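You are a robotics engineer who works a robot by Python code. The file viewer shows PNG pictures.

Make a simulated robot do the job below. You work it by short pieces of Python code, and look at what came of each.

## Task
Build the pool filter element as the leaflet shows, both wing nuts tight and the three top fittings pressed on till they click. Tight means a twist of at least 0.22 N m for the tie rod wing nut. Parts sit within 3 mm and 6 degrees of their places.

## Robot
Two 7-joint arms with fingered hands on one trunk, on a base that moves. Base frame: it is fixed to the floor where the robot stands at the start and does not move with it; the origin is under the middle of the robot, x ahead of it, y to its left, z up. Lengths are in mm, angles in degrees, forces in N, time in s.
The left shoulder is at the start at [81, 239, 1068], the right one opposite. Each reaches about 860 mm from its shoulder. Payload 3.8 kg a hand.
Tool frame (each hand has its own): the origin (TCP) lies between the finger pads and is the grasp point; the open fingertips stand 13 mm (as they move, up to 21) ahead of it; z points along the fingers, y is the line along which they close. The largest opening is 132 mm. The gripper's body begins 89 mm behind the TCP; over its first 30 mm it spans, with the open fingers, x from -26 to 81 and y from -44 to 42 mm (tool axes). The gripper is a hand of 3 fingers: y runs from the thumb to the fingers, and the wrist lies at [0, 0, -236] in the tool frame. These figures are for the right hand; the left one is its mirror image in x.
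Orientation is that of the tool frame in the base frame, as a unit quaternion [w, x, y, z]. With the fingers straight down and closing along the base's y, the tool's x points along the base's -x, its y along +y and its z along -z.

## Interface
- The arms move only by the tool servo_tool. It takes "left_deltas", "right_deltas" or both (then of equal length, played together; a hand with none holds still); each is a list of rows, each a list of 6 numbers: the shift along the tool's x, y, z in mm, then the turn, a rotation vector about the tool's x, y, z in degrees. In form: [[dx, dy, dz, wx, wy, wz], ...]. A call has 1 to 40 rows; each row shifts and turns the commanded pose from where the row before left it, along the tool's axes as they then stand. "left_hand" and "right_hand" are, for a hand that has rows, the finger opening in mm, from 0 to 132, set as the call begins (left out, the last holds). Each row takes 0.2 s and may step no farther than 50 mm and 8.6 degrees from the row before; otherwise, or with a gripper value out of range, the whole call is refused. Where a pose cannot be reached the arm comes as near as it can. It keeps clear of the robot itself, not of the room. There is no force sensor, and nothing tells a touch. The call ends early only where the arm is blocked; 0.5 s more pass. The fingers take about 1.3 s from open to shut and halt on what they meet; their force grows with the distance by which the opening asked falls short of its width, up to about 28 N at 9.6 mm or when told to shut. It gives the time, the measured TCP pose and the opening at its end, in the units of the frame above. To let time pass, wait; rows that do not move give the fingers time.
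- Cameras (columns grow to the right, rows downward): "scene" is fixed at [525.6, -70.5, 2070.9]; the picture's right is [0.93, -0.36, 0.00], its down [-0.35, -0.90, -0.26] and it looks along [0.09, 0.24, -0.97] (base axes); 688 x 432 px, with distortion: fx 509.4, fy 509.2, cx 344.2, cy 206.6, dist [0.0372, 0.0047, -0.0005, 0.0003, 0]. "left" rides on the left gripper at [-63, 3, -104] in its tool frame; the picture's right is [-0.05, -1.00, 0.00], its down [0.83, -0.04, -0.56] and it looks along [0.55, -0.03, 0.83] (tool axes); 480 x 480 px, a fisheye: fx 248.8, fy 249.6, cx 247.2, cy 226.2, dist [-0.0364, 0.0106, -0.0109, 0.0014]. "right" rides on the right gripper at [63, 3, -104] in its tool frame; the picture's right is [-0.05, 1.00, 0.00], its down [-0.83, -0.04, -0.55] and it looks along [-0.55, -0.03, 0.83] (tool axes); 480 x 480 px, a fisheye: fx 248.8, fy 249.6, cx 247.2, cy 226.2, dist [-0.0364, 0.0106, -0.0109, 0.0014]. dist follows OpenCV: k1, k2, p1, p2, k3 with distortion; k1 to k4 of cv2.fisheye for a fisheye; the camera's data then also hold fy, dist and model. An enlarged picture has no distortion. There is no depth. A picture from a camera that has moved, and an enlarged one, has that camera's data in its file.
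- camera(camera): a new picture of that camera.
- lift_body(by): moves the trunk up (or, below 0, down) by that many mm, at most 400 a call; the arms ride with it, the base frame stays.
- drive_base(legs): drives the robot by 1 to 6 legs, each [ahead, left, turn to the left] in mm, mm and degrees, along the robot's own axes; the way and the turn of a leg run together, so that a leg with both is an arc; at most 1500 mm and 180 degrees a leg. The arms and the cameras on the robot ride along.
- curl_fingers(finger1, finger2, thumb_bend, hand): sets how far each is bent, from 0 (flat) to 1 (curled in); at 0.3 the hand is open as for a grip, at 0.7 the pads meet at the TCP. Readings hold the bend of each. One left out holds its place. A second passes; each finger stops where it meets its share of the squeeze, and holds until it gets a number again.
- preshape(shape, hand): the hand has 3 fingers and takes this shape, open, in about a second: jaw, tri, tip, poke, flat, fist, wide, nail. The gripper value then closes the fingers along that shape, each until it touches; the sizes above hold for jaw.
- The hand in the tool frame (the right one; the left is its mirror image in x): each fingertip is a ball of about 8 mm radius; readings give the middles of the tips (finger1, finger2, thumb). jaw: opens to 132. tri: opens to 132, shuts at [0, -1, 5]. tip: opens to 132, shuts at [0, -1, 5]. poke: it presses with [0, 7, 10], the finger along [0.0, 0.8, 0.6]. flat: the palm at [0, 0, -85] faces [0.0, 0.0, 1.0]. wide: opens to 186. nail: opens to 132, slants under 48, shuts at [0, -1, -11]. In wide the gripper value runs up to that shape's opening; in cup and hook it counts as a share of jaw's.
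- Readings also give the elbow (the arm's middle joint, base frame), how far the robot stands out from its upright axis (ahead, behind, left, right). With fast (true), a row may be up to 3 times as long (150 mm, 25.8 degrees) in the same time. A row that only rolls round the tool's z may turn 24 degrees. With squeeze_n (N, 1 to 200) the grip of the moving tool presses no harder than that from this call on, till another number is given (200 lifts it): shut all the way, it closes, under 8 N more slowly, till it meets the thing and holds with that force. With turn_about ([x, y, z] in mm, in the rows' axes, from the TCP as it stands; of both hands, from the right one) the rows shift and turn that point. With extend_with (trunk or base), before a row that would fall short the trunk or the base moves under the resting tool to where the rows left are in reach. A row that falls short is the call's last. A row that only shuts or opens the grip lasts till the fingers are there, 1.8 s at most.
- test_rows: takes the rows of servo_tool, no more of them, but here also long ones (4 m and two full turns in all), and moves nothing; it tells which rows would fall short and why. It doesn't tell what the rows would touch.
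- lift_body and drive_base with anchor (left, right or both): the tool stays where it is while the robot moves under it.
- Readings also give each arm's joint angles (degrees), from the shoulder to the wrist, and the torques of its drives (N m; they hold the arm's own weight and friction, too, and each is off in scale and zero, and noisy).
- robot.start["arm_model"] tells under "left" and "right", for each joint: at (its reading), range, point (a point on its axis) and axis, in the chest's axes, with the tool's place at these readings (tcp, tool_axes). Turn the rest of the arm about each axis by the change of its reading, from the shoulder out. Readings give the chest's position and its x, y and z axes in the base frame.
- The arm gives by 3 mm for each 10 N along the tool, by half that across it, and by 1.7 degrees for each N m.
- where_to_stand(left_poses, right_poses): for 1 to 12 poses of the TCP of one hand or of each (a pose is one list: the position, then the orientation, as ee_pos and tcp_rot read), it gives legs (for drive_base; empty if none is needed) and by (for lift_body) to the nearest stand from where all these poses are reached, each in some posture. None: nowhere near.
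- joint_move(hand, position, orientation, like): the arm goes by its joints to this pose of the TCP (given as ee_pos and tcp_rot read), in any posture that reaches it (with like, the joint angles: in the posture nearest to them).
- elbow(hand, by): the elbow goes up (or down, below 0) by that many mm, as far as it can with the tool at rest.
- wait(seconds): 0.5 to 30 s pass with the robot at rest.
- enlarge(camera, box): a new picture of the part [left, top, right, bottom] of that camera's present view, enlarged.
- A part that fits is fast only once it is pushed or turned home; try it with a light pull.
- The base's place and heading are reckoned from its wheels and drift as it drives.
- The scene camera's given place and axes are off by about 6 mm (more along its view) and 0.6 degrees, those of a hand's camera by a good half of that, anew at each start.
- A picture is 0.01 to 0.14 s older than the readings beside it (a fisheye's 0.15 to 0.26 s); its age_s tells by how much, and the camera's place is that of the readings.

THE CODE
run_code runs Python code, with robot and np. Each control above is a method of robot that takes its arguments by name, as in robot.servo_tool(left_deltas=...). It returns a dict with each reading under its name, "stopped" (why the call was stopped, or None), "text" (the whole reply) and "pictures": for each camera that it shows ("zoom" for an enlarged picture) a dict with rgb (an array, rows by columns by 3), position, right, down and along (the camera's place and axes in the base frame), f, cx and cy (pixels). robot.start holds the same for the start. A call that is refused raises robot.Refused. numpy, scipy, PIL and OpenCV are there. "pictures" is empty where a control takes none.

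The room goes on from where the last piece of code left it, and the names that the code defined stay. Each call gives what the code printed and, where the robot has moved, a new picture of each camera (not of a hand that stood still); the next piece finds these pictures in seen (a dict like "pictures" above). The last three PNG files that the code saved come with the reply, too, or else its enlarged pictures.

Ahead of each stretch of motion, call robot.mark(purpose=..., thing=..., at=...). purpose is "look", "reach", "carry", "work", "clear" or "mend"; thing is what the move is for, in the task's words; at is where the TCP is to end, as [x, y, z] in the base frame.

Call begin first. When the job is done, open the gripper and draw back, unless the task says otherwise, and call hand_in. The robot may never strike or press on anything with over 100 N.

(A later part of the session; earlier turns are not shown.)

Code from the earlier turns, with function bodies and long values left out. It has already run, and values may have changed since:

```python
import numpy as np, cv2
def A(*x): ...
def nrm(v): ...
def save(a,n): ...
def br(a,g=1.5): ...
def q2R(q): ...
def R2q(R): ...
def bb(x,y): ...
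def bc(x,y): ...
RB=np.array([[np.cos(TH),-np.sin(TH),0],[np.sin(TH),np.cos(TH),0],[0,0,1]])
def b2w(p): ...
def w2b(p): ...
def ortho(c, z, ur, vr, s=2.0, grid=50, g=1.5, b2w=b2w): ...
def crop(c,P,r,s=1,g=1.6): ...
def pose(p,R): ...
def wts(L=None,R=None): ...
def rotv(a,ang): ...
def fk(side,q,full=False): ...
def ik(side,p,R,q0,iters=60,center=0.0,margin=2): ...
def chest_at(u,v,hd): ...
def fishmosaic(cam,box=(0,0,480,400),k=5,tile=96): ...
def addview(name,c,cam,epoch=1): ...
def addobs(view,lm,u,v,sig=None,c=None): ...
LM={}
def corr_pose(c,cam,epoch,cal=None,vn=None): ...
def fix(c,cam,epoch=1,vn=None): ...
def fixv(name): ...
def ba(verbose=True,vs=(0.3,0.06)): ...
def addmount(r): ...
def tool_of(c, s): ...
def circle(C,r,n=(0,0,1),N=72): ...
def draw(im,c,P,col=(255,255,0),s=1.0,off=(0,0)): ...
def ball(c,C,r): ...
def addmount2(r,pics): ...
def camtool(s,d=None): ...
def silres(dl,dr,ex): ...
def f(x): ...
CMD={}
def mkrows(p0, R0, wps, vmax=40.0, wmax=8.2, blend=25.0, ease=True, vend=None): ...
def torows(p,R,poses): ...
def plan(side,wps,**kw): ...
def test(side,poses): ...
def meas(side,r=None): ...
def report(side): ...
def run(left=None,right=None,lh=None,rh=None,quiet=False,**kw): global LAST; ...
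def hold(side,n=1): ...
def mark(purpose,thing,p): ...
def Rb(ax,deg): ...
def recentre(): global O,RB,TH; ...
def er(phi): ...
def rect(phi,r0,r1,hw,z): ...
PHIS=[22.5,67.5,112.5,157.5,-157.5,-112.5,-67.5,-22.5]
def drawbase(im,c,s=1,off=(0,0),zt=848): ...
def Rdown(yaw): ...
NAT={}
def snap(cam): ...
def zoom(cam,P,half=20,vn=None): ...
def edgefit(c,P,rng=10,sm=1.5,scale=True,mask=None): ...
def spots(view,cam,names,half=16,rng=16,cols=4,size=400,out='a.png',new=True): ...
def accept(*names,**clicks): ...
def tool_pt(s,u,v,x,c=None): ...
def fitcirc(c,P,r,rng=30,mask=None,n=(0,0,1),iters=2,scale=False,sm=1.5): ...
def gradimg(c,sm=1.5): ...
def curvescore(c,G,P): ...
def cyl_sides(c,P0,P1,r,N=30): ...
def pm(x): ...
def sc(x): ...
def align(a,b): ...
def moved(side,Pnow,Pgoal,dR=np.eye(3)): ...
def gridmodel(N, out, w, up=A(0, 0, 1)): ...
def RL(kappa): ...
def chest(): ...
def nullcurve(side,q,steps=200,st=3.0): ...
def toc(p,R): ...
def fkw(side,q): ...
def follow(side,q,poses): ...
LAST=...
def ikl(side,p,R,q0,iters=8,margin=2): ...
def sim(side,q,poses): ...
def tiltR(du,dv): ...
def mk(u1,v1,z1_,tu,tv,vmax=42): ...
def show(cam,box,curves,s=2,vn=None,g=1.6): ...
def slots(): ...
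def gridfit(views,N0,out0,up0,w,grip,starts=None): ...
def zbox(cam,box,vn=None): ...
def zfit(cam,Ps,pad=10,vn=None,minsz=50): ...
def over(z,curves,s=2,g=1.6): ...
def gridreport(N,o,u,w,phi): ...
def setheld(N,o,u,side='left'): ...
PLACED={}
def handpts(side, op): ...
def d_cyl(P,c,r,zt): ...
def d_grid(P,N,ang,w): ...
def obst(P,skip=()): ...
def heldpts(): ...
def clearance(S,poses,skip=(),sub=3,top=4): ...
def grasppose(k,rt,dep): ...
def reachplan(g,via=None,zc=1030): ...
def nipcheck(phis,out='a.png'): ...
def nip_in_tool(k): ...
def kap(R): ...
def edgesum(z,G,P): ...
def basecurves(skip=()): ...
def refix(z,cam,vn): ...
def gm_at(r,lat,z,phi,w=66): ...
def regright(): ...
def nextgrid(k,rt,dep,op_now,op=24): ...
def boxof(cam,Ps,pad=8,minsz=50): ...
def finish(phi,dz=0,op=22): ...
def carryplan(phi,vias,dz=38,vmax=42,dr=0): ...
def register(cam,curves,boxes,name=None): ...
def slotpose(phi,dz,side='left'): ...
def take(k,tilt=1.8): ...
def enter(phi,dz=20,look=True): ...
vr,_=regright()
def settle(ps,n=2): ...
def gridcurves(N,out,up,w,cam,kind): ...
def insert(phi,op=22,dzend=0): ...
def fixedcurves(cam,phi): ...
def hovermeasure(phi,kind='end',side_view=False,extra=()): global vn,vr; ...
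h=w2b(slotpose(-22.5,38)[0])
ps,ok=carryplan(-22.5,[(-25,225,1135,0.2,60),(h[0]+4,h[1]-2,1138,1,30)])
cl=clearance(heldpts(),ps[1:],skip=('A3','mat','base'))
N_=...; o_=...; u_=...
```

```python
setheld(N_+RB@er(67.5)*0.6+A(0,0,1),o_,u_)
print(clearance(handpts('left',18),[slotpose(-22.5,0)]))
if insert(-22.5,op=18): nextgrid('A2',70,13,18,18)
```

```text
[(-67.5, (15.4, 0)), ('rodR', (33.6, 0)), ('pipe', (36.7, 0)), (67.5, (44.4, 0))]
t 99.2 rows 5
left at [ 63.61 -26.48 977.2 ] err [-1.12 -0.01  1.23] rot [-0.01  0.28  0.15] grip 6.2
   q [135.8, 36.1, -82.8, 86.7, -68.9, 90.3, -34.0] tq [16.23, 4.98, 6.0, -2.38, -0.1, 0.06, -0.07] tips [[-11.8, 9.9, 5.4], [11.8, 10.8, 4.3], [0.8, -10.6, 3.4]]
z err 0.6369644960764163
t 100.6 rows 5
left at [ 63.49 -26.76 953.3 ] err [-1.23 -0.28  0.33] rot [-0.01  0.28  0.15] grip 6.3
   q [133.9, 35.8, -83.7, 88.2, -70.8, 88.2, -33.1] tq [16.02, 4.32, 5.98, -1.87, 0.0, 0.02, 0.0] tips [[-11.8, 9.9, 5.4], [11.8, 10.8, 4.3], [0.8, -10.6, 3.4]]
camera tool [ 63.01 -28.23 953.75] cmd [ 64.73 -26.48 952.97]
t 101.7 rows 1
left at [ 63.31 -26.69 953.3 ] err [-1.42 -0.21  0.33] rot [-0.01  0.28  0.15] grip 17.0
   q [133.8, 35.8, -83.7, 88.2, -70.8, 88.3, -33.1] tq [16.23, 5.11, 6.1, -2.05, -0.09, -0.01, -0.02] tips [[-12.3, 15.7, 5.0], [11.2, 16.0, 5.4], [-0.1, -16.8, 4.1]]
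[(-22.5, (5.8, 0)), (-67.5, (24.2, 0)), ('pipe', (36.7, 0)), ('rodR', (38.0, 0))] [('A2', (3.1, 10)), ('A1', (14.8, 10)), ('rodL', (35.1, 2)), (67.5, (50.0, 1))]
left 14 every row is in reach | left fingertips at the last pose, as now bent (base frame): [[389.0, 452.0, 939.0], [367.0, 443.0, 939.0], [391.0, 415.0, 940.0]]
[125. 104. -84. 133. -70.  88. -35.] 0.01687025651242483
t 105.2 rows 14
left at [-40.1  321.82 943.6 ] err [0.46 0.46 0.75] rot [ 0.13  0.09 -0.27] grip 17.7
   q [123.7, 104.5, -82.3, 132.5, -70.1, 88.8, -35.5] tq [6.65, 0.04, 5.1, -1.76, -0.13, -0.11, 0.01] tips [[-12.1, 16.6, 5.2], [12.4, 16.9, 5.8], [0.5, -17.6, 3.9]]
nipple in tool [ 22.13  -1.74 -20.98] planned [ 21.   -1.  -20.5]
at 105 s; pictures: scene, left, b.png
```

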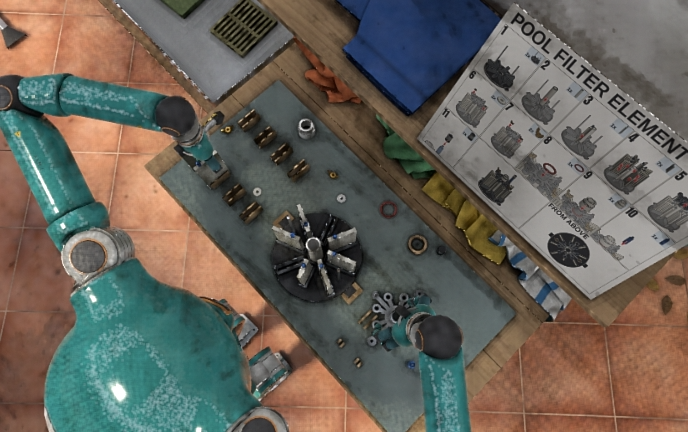

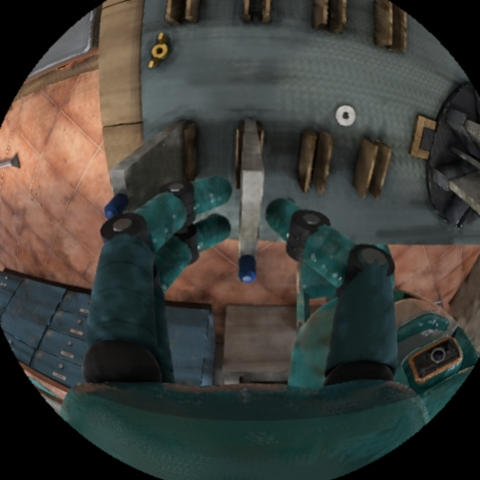

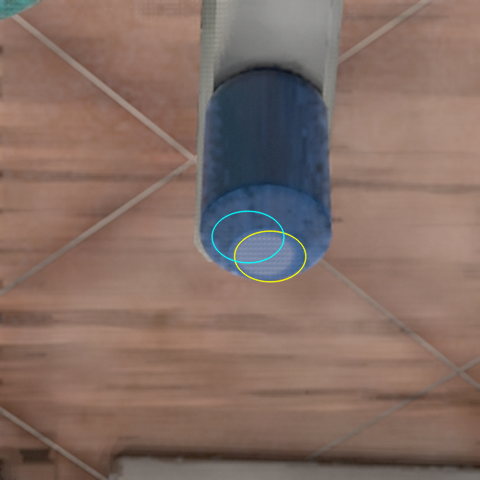

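```python
mark('reach','grid',CMD['left'][0]); run(left=hold('left'),lh=0,squeeze_n=24)
take('A2'); h=w2b(slotpose(22.5,38)[0]); print(h)
ps,ok=carryplan(22.5,[(-15,280,1095,0.2,70),(h[0]+10,h[1]+30,1122,0.95,25),(h[0]+6,h[1]+3,1080,1,20)])
cl=clearance(heldpts(),ps[1:],skip=('A2','mat','base'))
if ok and cl[0][1][0]>10 and LAST['left_grip_width']>3.5:
    mark('carry','grid',slotpose(22.5,0)[0]); run(left=settle(ps))
    N_,o_,u_,zl,zr=hovermeasure(22.5,side_view=False,extra=('washer2','oring'))
```

```text
t 106.4 rows 1
left at [-40.05 321.69 943.6 ] err [0.52 0.33 0.75] rot [ 0.13  0.09 -0.27] grip 6.3
   q [123.8, 104.4, -82.3, 132.5, -70.1, 88.8, -35.5] tq [6.89, -0.01, 5.35, -2.08, -0.06, -0.07, -0.02] tips [[-11.6, 10.2, 5.2], [11.6, 8.5, 4.9], [-0.2, -12.2, 3.4]]
[ 64.27  27.77 990.54]
held [('base', (9.0, 12)), ('pipe', (16.5, 12)), (67.5, (17.2, 12)), (-22.5, (17.2, 12))] 
hand [(67.5, (23.7, 13)), ('A1', (28.3, 0)), (-22.5, (32.2, 13)), ('pipe', (37.6, 13))]
[137.  45. -84.  93. -66.  91.   9.] max j6 107.59916852495785 0.02509126581531319
left 15 every row is in reach | left fingertips at the last pose, as now bent (base frame): [[593.0, 214.0, 949.0], [577.0, 197.0, 948.0], [600.0, 190.0, 950.0]]
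t 109.8 rows 16
left at [ 61.59  28.44 991.1 ] err [-2.68  0.67  0.56] rot [ 0.05 -0.11 -0.01] grip 6.7
   q [139.1, 45.3, -87.0, 93.0, -64.4, 89.2, 8.2] tq [15.43, 3.62, 6.08, -2.84, -0.01, 0.06, -0.07] tips [[-12.7, 10.3, 4.1], [11.6, 8.5, 4.9], [0.0, -11.5, 2.4]]
vn [-2.21  0.11 -0.9   0.04 -0.01  0.06] shift [-0.57  2.15  0.88] -35.469907236580255 -16.611547845513872
[(np.float64(-23.75), [-2.3, -0.6, -1.6, 0.5, -1.1, 0.3]), (np.float64(-23.74), [-2.2, -0.6, -1.4, 0.5, -1.1, 0.3]), (np.float64(-22.56), [-1.6, -0.5, 0.2, 0.3, -1.0, 0.4])]
nipple r,lat,z 44.94794960650156 0.9168091896214061 1011.2787923929658 | bottom r,lat,z 48.32889528454566 2.1246413432616245 857.820783974341 | yaw 0.2768533868946759
camera tool [ 63.01  26.78 990.19] registered [ 62.44  28.94 991.06] cmd [ 64.27  27.77 990.54]
at 110 s; pictures: scene, left, a.png
```

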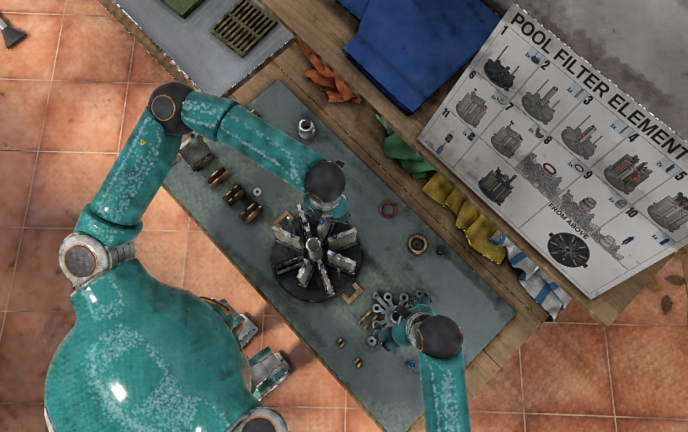

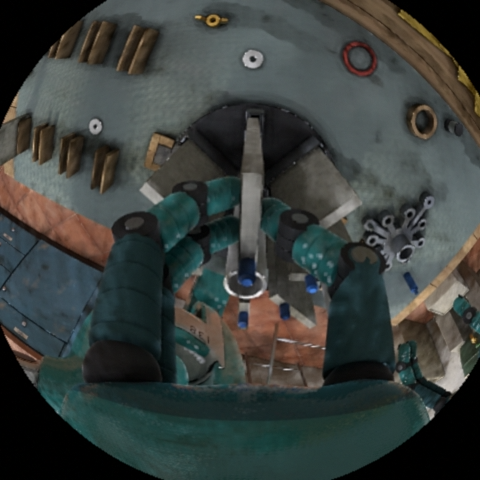

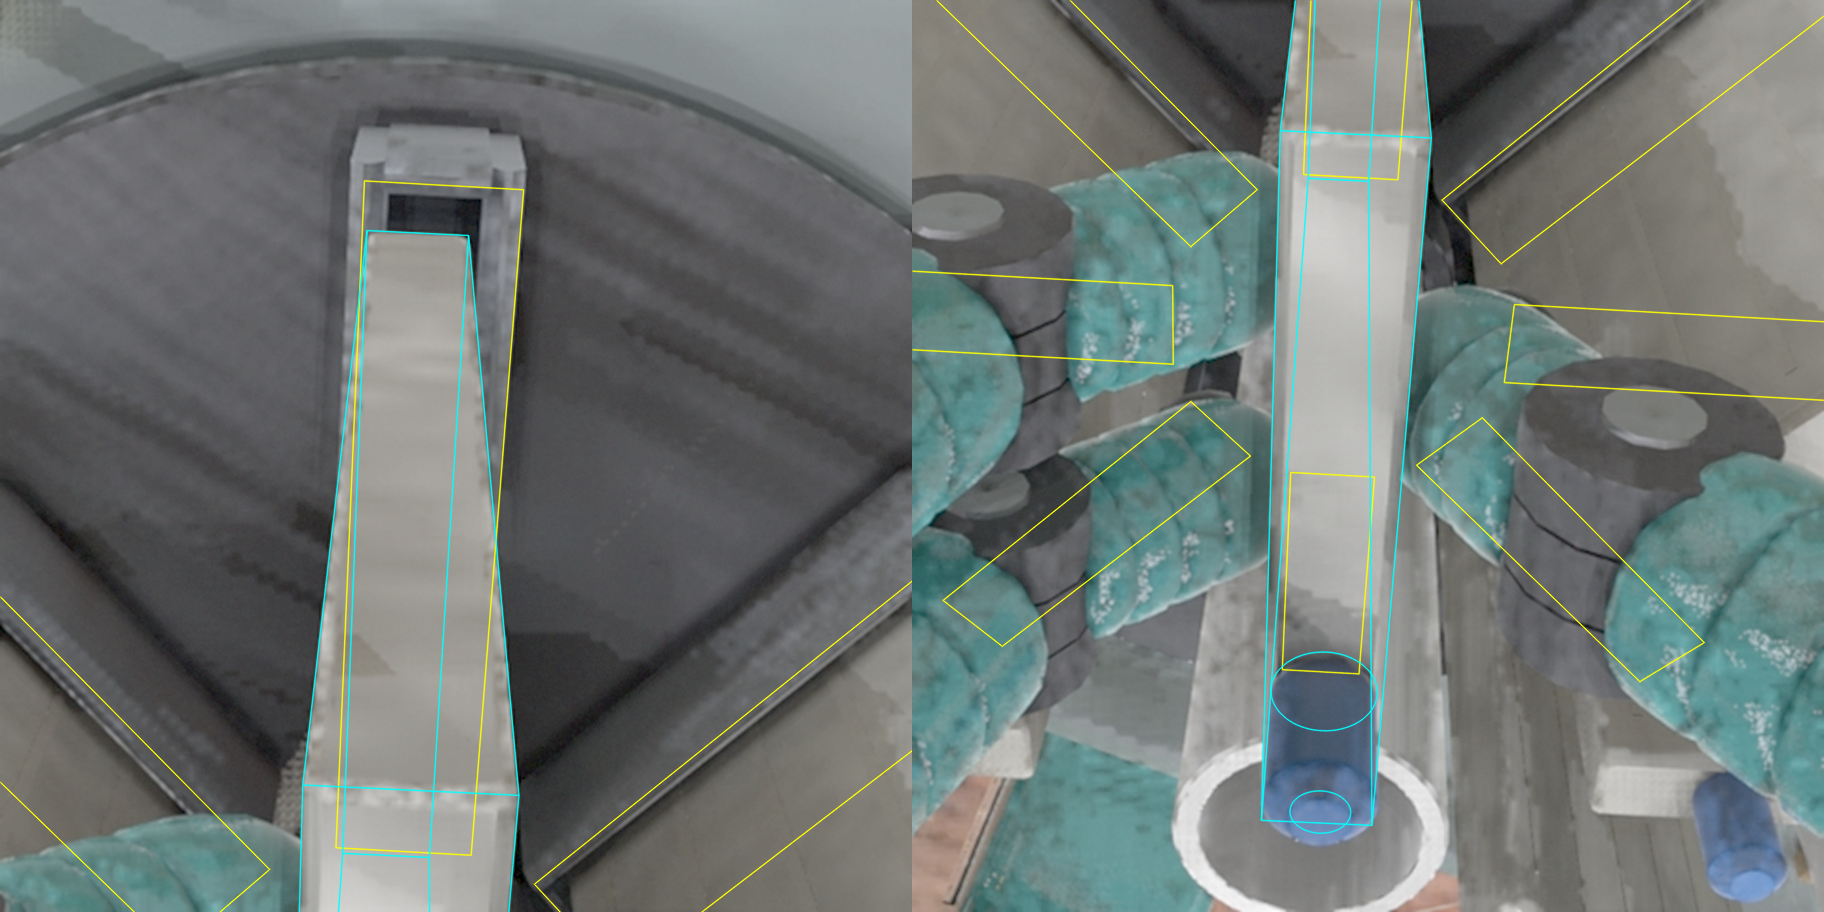

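```python
setheld(N_-RB@er(112.5)*0.6+A(0,0,1.2)+RB@er(22.5)*0.7,o_,nrm(u_+RB@er(22.5)*0.004))
print(clearance(handpts('left',18),[slotpose(22.5,0)]))
okk=insert(22.5,op=18)
if okk:
    g=grasppose('A1',72,13); ps=reachplan(g); qs,em=sim('left',A(LAST['left_joint angles']),ps); print(np.round(qs[-6:]),em); test('left',ps)
```

```text
[(67.5, (9.1, 0)), (-22.5, (17.5, 0)), ('rodL', (32.7, 0)), ('pipe', (39.3, 0))]
t 111.1 rows 5
left at [ 65.91  28.19 975.4 ] err [-1.23 -0.11 -0.02] rot [-0.13 -0.08 -0.32] grip 6.7
   q [137.2, 45.4, -87.1, 93.0, -65.0, 87.9, 7.0] tq [15.69, 3.57, 6.03, -2.2, -0.09, -0.03, 0.0] tips [[-12.7, 10.3, 4.1], [11.6, 8.5, 4.9], [0.0, -11.5, 2.4]]
z err 0.09045972923718182
t 112.4 rows 5
left at [ 65.79  28.67 953.6 ] err [-1.36  0.37  1.18] rot [-0.13 -0.08 -0.32] grip 6.7
   q [135.2, 45.2, -88.0, 94.5, -67.0, 85.7, 7.9] tq [15.96, 3.77, 6.11, -2.11, -0.09, -0.09, 0.0] tips [[-12.7, 10.3, 4.1], [11.6, 8.5, 4.9], [0.0, -11.5, 2.4]]
camera tool [ 65.55  28.12 952.58] cmd [ 67.15  28.3  952.42]
t 113.7 rows 1
left at [ 65.79  28.67 953.6 ] err [-1.36  0.37  1.18] rot [-0.13 -0.08 -0.32] grip 18.0
   q [135.2, 45.2, -88.0, 94.6, -67.0, 85.7, 7.9] tq [15.95, 4.17, 5.97, -2.26, -0.04, 0.02, -0.04] tips [[-12.7, 15.9, 4.8], [12.3, 16.4, 4.4], [-0.2, -17.1, 3.4]]
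[[136.  98. -80. 123. -61. 100. -28.]
 [134. 104. -80. 124. -62. 101. -36.]
 [133. 111. -81. 124. -64. 102. -45.]
 [130. 114. -84. 127. -67.  97. -49.]
 [128. 115. -86. 129. -70.  93. -49.]
 [126. 115. -88. 130. -71.  90. -49.]] 0.012188311204605125
left 15 every row is in reach | left fingertips at the last pose, as now bent (base frame): [[356.0, 506.0, 939.0], [333.0, 498.0, 939.0], [358.0, 470.0, 940.0]]
at 114 s; pictures: scene, left
```

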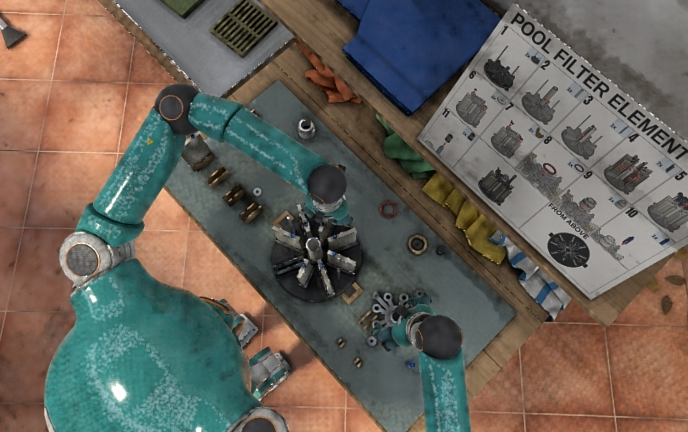

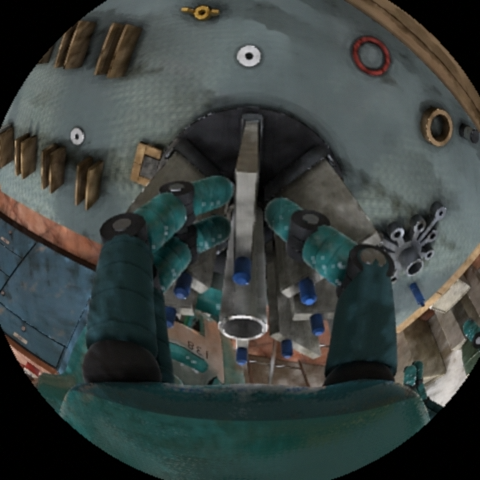

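```python
nextgrid('A1',72,13,18,18)
mark('reach','grid',CMD['left'][0]); run(left=hold('left'),lh=0,squeeze_n=24)
take('A1'); h=w2b(slotpose(157.5,38)[0]); print(h)
ps,ok=carryplan(157.5,[(-60,340,1030,0.1,50),(-85,150,1115,0.6,40),(h[0]-8,h[1]+5,1115,1,30)])
ps2,ok2=carryplan(157.5,[(-65,350,1010,0.1,40),(-150,150,1015,0.6,50),(-150,62,1015,1,25),(h[0]-15,h[1]+6,1010,1,15)])
```

```text
[(22.5, (5.0, 0)), (67.5, (15.7, 0)), (-22.5, (26.0, 0)), ('rodL', (37.3, 0))] [('A1', (3.1, 11)), ('rodL', (40.1, 0)), (67.5, (59.1, 0)), (22.5, (65.8, 0))]
left 15 every row is in reach | left fingertips at the last pose, as now bent (base frame): [[356.0, 506.0, 939.0], [333.0, 498.0, 939.0], [358.0, 470.0, 940.0]]
[126. 115. -88. 130. -71.  90. -49.] 0.012188311204605125
t 117.5 rows 15
left at [-51.51 386.83 943.3 ] err [-0.45  1.73  0.41] rot [ 0.27  0.18 -0.03] grip 18.6
   q [125.7, 115.0, -87.5, 130.1, -71.4, 90.3, -48.6] tq [4.75, 0.04, 5.6, -2.26, -0.1, -0.02, -0.06] tips [[-12.7, 15.9, 4.8], [11.9, 17.1, 4.7], [-0.2, -17.5, 4.1]]
nipple in tool [-23.71  -1.15 -20.88] planned [-23.   -1.  -20.5]
t 118.6 rows 1
left at [-51.49 387.15 943.6 ] err [-0.43  2.05  0.71] rot [ 0.27  0.18 -0.03] grip 7.9
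   q [125.7, 115.0, -87.4, 130.0, -71.4, 90.3, -48.6] tq [4.82, -0.69, 5.54, -1.78, -0.08, -0.08, 0.0] tips [[-12.1, 11.1, 3.7], [12.6, 9.9, 5.1], [-0.4, -11.0, 3.3]]
[-66.11  28.53 990.54]
held [('base', (9.0, 13)), ('pipe', (16.5, 13)), (-157.5, (17.2, 13)), (112.5, (17.2, 13))] 
hand [(112.5, (25.0, 14)), (-157.5, (33.8, 14)), ('pipe', (39.4, 14)), ('rodL', (46.2, 14))]
[141.  49. -80. 119. -62.  85. -13.] max j6 103.05743621023419 0.02201712095812784
left 16 every row is in reach | left fingertips at the last pose, as now bent (base frame): [[483.0, 161.0, 949.0], [459.0, 160.0, 948.0], [471.0, 139.0, 949.0]]
held [('base', (9.0, 11)), ('pipe', (16.5, 11)), (-157.5, (17.2, 11)), (112.5, (17.2, 11))] 
hand [(112.5, (25.0, 12)), (-157.5, (33.8, 12)), ('pipe', (39.4, 12)), ('rodL', (46.2, 12))]
[123.  42. -59. 118. -70. 103.  -5.] max j6 103.65464411277125 0.08027322146632027
left 14 every row is in reach | left fingertips at the last pose, as now bent (base frame): [[483.0, 161.0, 949.0], [459.0, 160.0, 948.0], [471.0, 139.0, 950.0]]
at 119 s; pictures: scene, left, b.png
```

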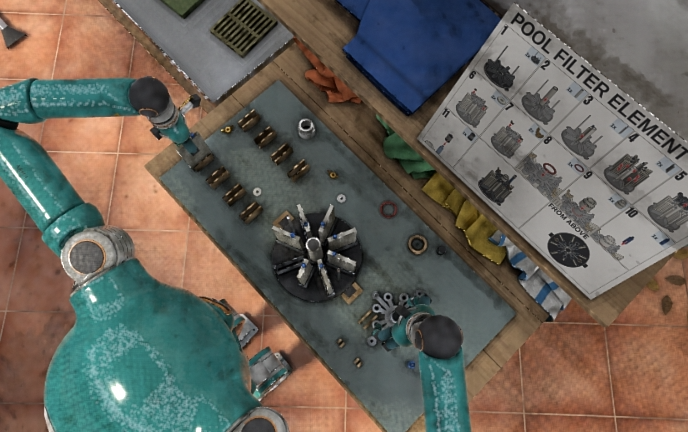

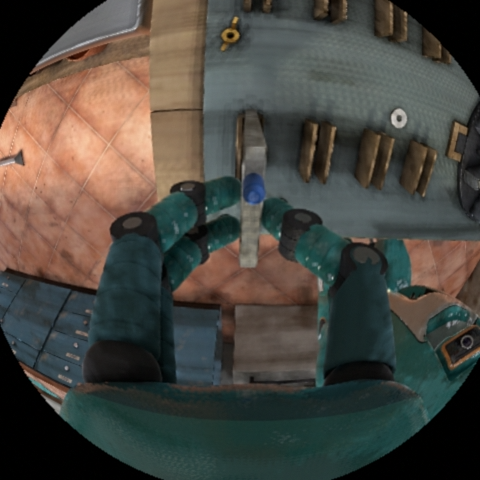

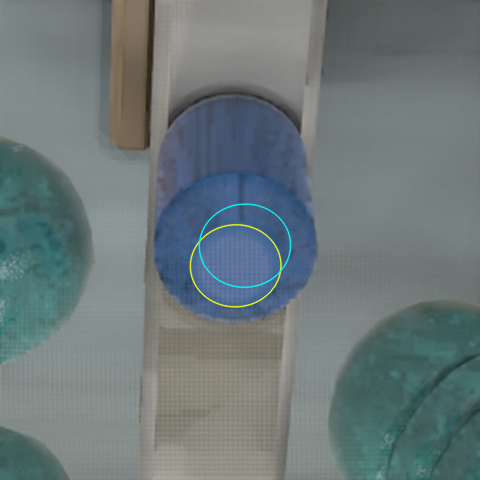

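```python
_fc=fixedcurves
def fixedcurves(cam,phi):
    C=_fc(cam,phi)
    for b in (1,-1): C.append((b2w(np.linspace(er(phi)*31,er(phi)*45,12)+er(phi+90)*b*8.1+A(0,0,851.0)),1))
    C+=[(circle(LM['pipe2'],15.8),1),(circle(LM['pipe2'],13),1)]
    return C
if ok:
    mark('carry','grid',slotpose(157.5,0)[0]); run(left=settle(ps))
    N_,o_,u_,zl,zr=hovermeasure(157.5,side_view=False,extra=('washer2',))
```

```text
t 122.1 rows 17
left at [-66.51  30.22 990.1 ] err [-0.4   1.69 -0.44] rot [ 0.07 -0.52 -0.03] grip 8.0
   q [142.9, 49.1, -81.1, 119.2, -61.4, 84.6, -13.6] tq [12.89, 3.81, 5.59, -3.05, -0.06, 0.05, -0.04] tips [[-11.6, 9.3, 4.2], [12.6, 9.9, 5.1], [-0.4, -11.0, 3.3]]
vn [-0.79 -0.05  0.45  0.   -0.09 -0.14] shift [ 0.08  0.83 -0.37] -36.63239208777032 -18.087275367898375
[(np.float64(-22.77), [0.7, -0.4, -0.9, 0.6, -0.3, 0.8]), (np.float64(-22.76), [0.7, -0.4, -0.8, 0.6, -0.3, 0.8]), (np.float64(-22.56), [0.3, -0.4, -0.3, 0.8, 0.3, 0.7])]
nipple r,lat,z 49.87200353018955 -1.4532269299287515 1012.9904831577052 | bottom r,lat,z 50.10548559222314 -0.4144910116965278 859.4941753395075 | yaw 0.7681801375157477
camera tool [-66.19  28.25 992.03] registered [-66.12  29.07 991.65] cmd [-66.11  28.53 990.54]
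at 122 s; pictures: scene, left, b.png, a.png
```

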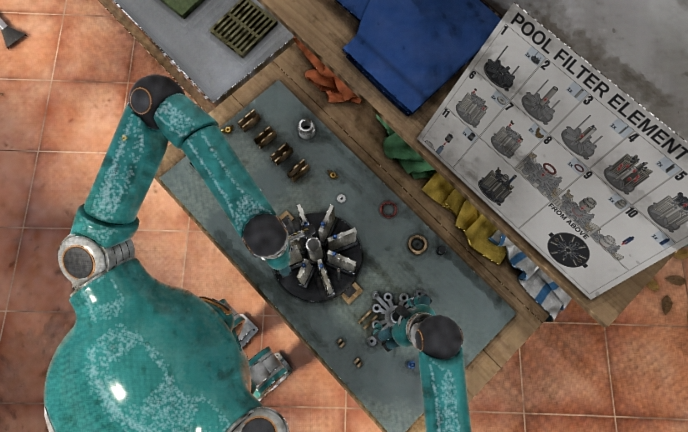

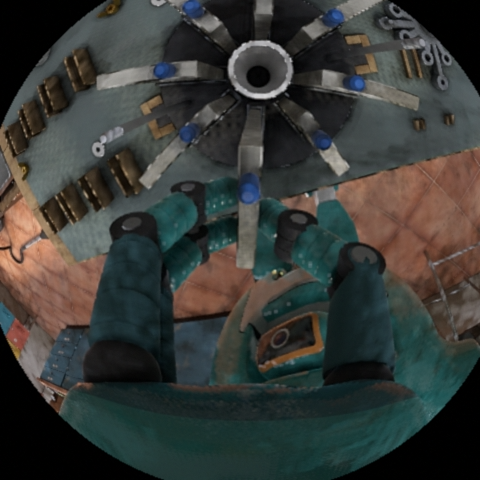

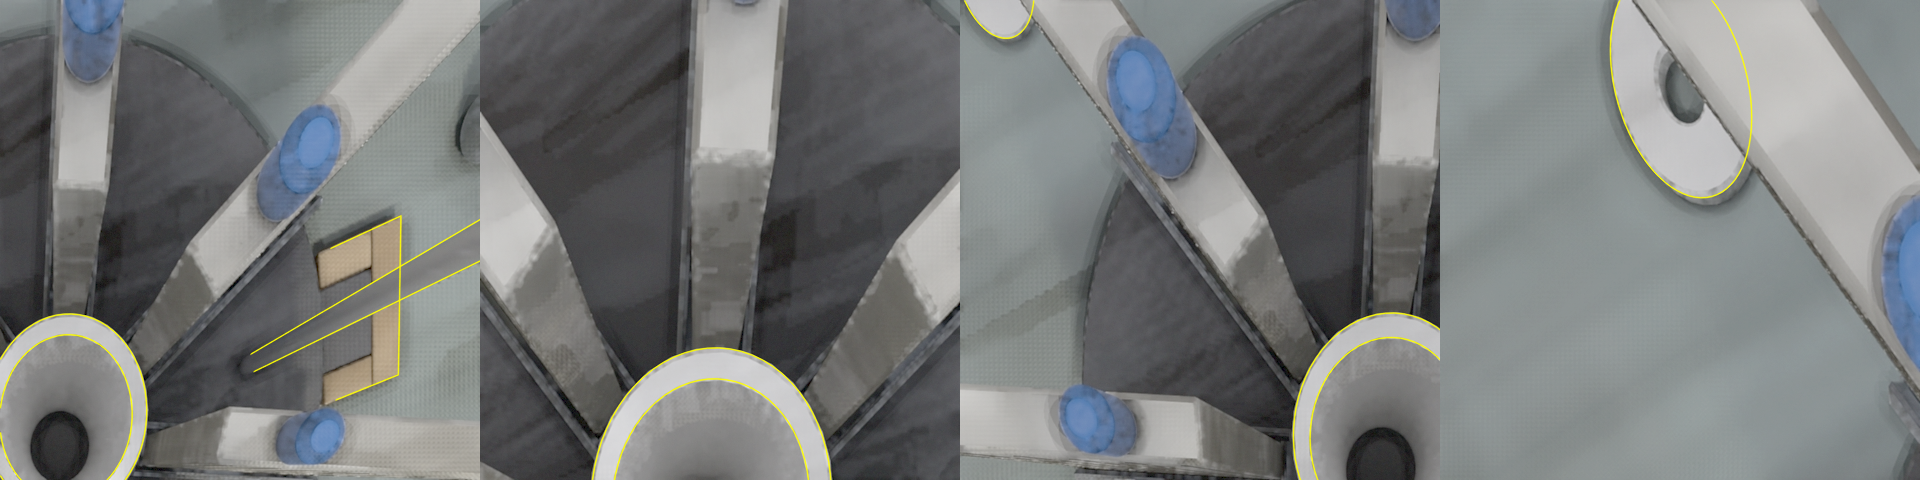

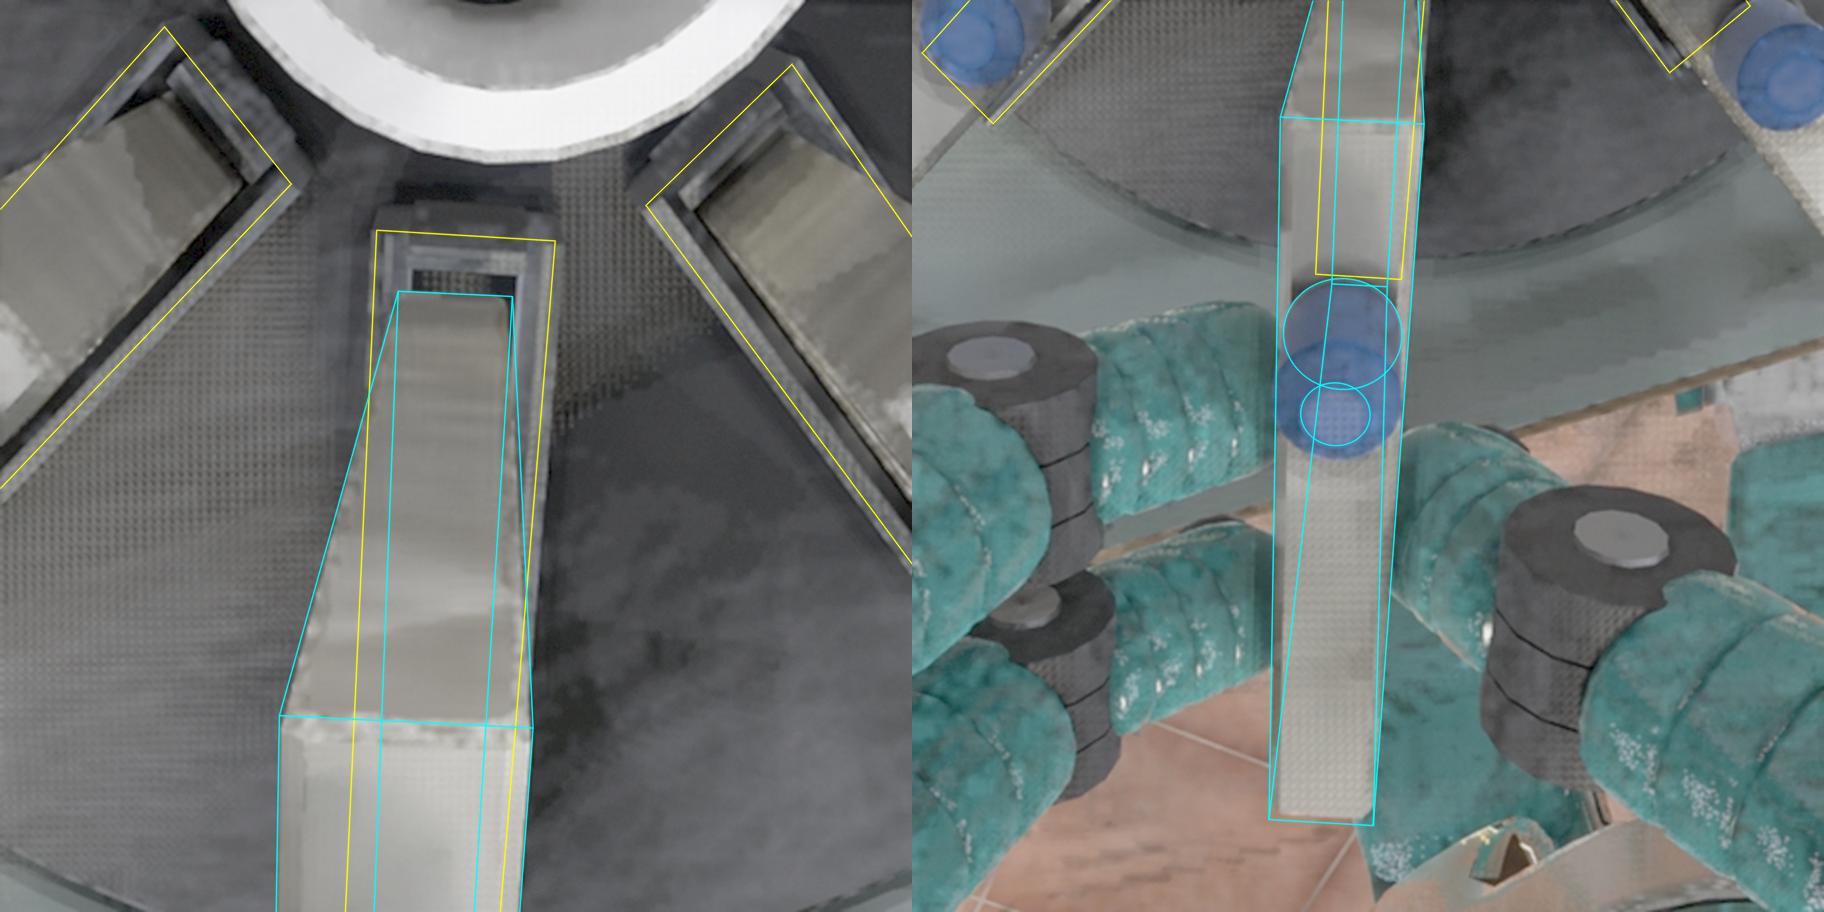

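```python
setheld(N_,o_,u_)
okk=insert(157.5,op=18)
if okk:
    p,R=CMD['left']; park=(b2w([10,225,1000]),Rb([1,0,0],-15)@RL(90))
    ps=plan('left',[(p+A(0,0,75),R,22),(b2w([-40,140,1035]),Rb([1,0,0],-6)@RL(35),50),park])
    print(clearance(handpts('left',18),ps)); r=test('left',ps)
    if 'every row is in reach' in r['text']:
        mark('clear','grid',park[0]); run(left=settle(ps,1))
```

```text
t 123.4 rows 5
left at [-66.49  28.7  975.  ] err [-0.82  1.44 -0.31] rot [-0.27 -0.02  0.17] grip 8.0
   q [141.4, 48.4, -82.0, 120.3, -63.5, 83.2, -13.1] tq [12.94, 2.97, 5.43, -2.73, -0.15, -0.04, 0.01] tips [[-11.6, 9.3, 4.2], [12.6, 9.9, 5.1], [-0.4, -11.0, 3.3]]
z err 0.15061696478767317
t 124.7 rows 5
left at [-66.79  27.96 953.  ] err [-1.13  0.7   0.69] rot [-0.27 -0.02  0.06] grip 8.0
   q [139.3, 47.6, -83.4, 121.8, -66.6, 81.2, -11.6] tq [12.67, 3.11, 5.38, -2.39, -0.22, -0.05, -0.01] tips [[-11.6, 9.3, 4.2], [12.6, 9.9, 5.1], [-0.4, -11.0, 3.3]]
camera tool [-67.09  27.57 953.08] cmd [-65.66  27.26 952.31]
t 126.0 rows 1
left at [-66.57  27.98 952.9 ] err [-0.9   0.72  0.59] rot [-0.27 -0.02  0.17] grip 18.5
   q [139.3, 47.6, -83.4, 121.8, -66.6, 81.2, -11.6] tq [13.01, 3.11, 5.58, -2.41, -0.07, 0.01, -0.02] tips [[-13.1, 15.0, 5.5], [11.6, 16.3, 5.7], [0.8, -16.6, 3.9]]
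[(157.5, (5.5, 0)), (112.5, (14.1, 0)), (-157.5, (25.1, 0)), ('rodL', (36.8, 0))]
left 17 every row is in reach | left fingertips at the last pose, as now bent (base frame): [[449.0, 364.0, 993.0], [457.0, 343.0, 999.0], [483.0, 366.0, 997.0]]
t 129.9 rows 18
left at [   8.2   224.38 1000.3 ] err [-1.8  -0.62  0.3 ] rot [ 0.15 -0.18 -0.2 ] grip 19.1
   q [142.6, 92.5, -96.5, 120.3, -56.6, 78.4, 54.2] tq [9.87, -2.05, 5.88, -2.77, 0.1, -0.11, -0.01] tips [[-11.5, 17.3, 5.2], [12.3, 17.3, 4.6], [-0.5, -17.5, 3.9]]
at 130 s; pictures: scene, left
```

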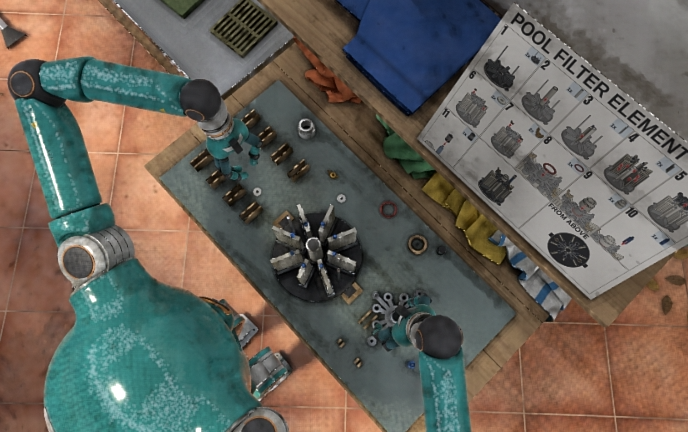

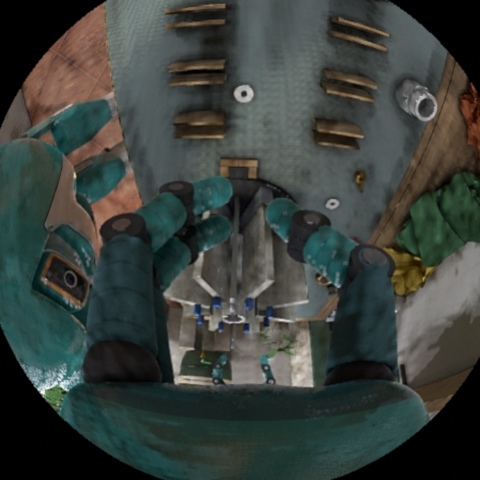

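```python
snap('scene'); snap('left'); snap('right')
zs_=fix(zoom('scene',b2w([0,0,980]),42),'scene'); cur=[]; NIP={}
for ph in PHIS:
    N0=b2w(er(ph)*49+A(0,0,972.5)); z=fix(zoom('scene',N0,10),'scene'); N,r_=fitcirc(z,N0,4.5,14,scale=True); NIP[ph]=N
    d=w2b(N)-w2b(N0); print(ph,'dr,lat',round(d@er(ph),2),round(d@er(ph+90),2),'r',round(r_,2)); cur.append(circle(N,r_))
for k,r0 in (('pipe2',13),('rodL',2),('rodR',2)):
    z=fix(zoom('scene',LM[k],12),'scene'); N,r_=fitcirc(z,LM[k],r0,14,scale=True); print(k,w2b(N),w2b(LM[k]),r_); cur.append(circle(N,r_))
save(over(zs_,cur,2),'a.png')
zl_=zfit('left',[circle(b2w([0,0,975]),70)],pad=5); zr_=zfit('right',[circle(b2w([0,0,975]),70)],pad=5,vn=vr)
cs=[circle(N+A(0,0,2.3),2.35) for N in NIP.values()]
save(np.hstack([over(zl_,cs,2),over(zr_,cs,2)]),'b.png')
```

```text
22.5 dr,lat 0.91 -0.09 r 4.52
67.5 dr,lat 0.12 -0.25 r 4.48
112.5 dr,lat 0.97 -0.07 r 4.5
157.5 dr,lat 0.49 0.39 r 4.5
-157.5 dr,lat 0.95 0.36 r 4.5
-112.5 dr,lat 0.66 -0.22 r 4.49
-67.5 dr,lat 1.11 -0.02 r 4.49
-22.5 dr,lat 0.65 -0.35 r 4.5
pipe2 [ -0.41  -0.16 970.26] [ -0.6   -0.39 970.26] 13.039150709577848
rodL [ -0.    79.74 993.37] [  0.07  79.92 993.37] 1.959158890339677
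rodR [  0.03 -80.03 993.32] [ -0.07 -79.92 993.32] 1.9615001910700829
at 130 s; pictures: a.png, b.png
```

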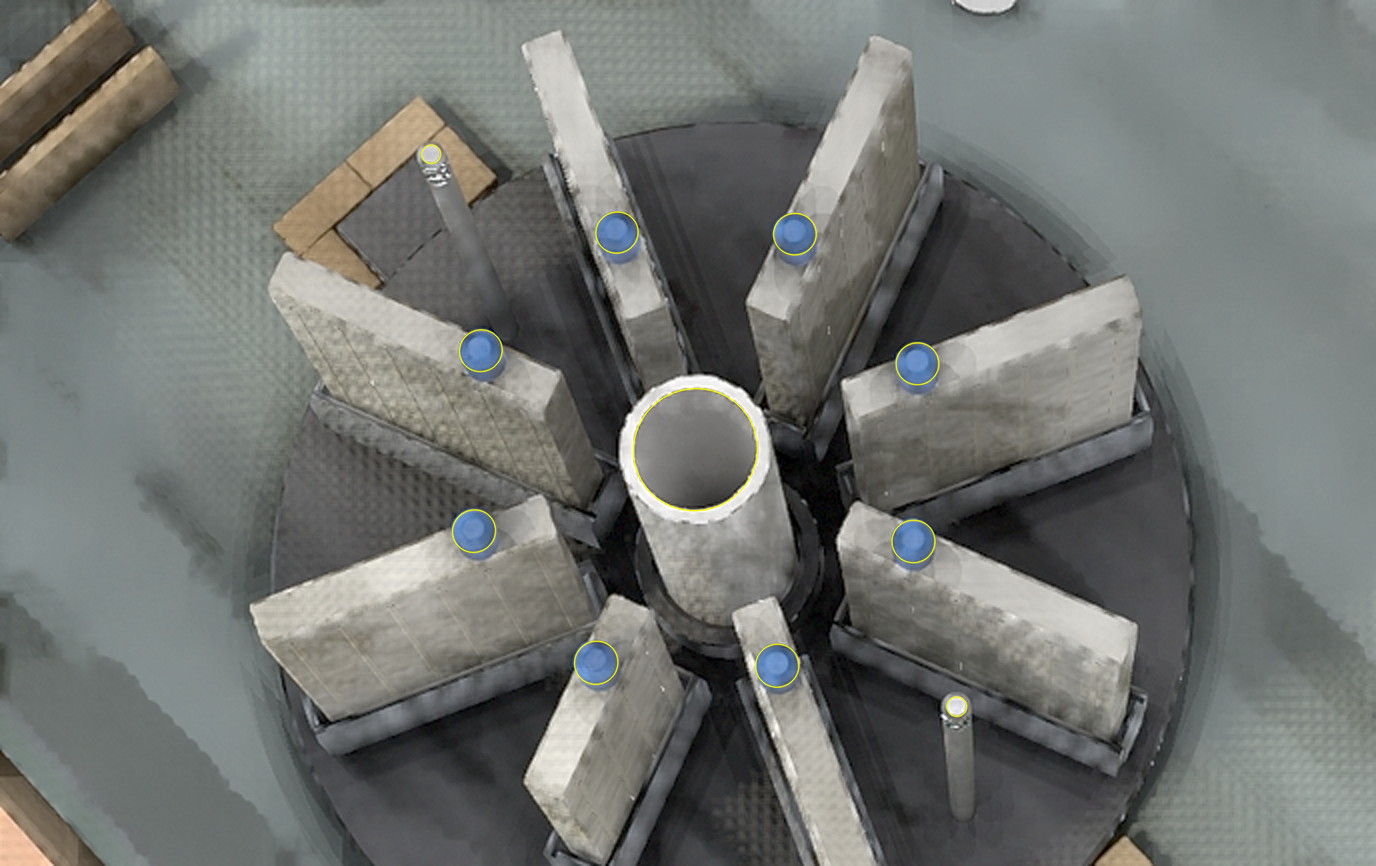

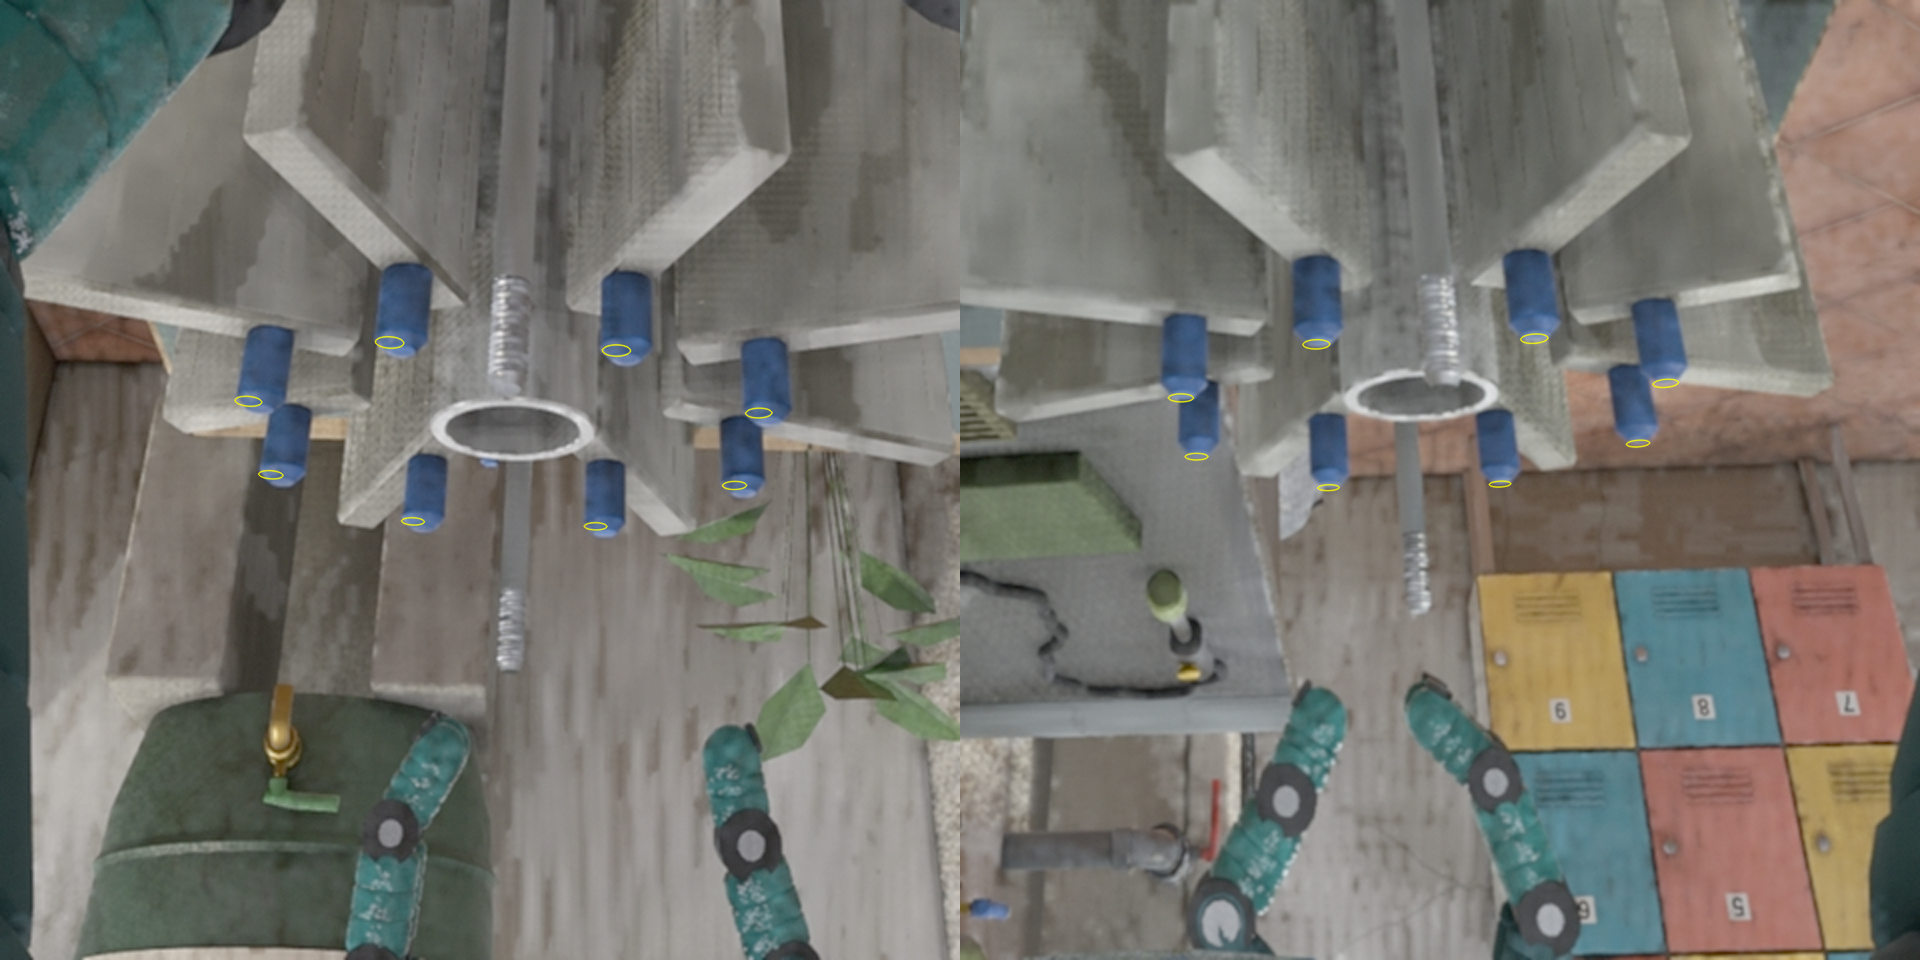

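```python
print(w2b(LM['neck']),w2b(LM['mholeN']),w2b(LM['mholeF']),w2b(LM['mvent']))
nk=w2b(LM['neck']); g=(b2w([nk[0],nk[1],847.5])-Rdown(-90)@A(0,1.0,0),Rdown(-90))
ps=plan('right',[(g[0]+A(0,0,60),g[1],25),g],vmax=30)
r=test('right',ps)
if 'every row is in reach' in r['text']:
    mark('reach','manifold',g[0]); run(right=settle(ps),rh=52)
    snap('right'); z=zfit('right',[circle(LM['neck'],16)],pad=30); N,r_=fitcirc(z,LM['neck'],15.9,24,scale=True); pt,Rt=tool_of(NAT['right'],'right')
    print('neck in tool',Rt.T@(N-pt),r_); save(over(z,[circle(N,r_)],1.5),'a.png')
```

```text
[  36.12 -236.76  854.5 ] [ -43.57 -236.28  826.56] [ 115.89 -237.33  826.71] [  36.23 -167.06  838.31]
right 7 every row is in reach | right fingertips at the last pose, as now bent (base frame): [[633.0, -83.0, 843.0], [623.0, -61.0, 843.0], [708.0, -39.0, 844.0]]
t 131.8 rows 9
right at [  36.66 -236.99  848.  ] err [-0.46 -0.23  0.5 ] rot [ 0.16 -0.03  0.16] grip 52.1
   q [90.4, 81.9, -58.7, 120.7, 92.5, -88.6, -119.0] tq [8.25, 4.49, 8.01, -0.63, -0.01, -0.03, -0.21] tips [[11.5, 33.1, 4.9], [-11.7, 33.1, 4.9], [-0.3, -34.8, 3.6]]
neck in tool [ 0.   -0.21 -7.75] 15.893411712539574
at 132 s; pictures: scene, right, a.png
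```

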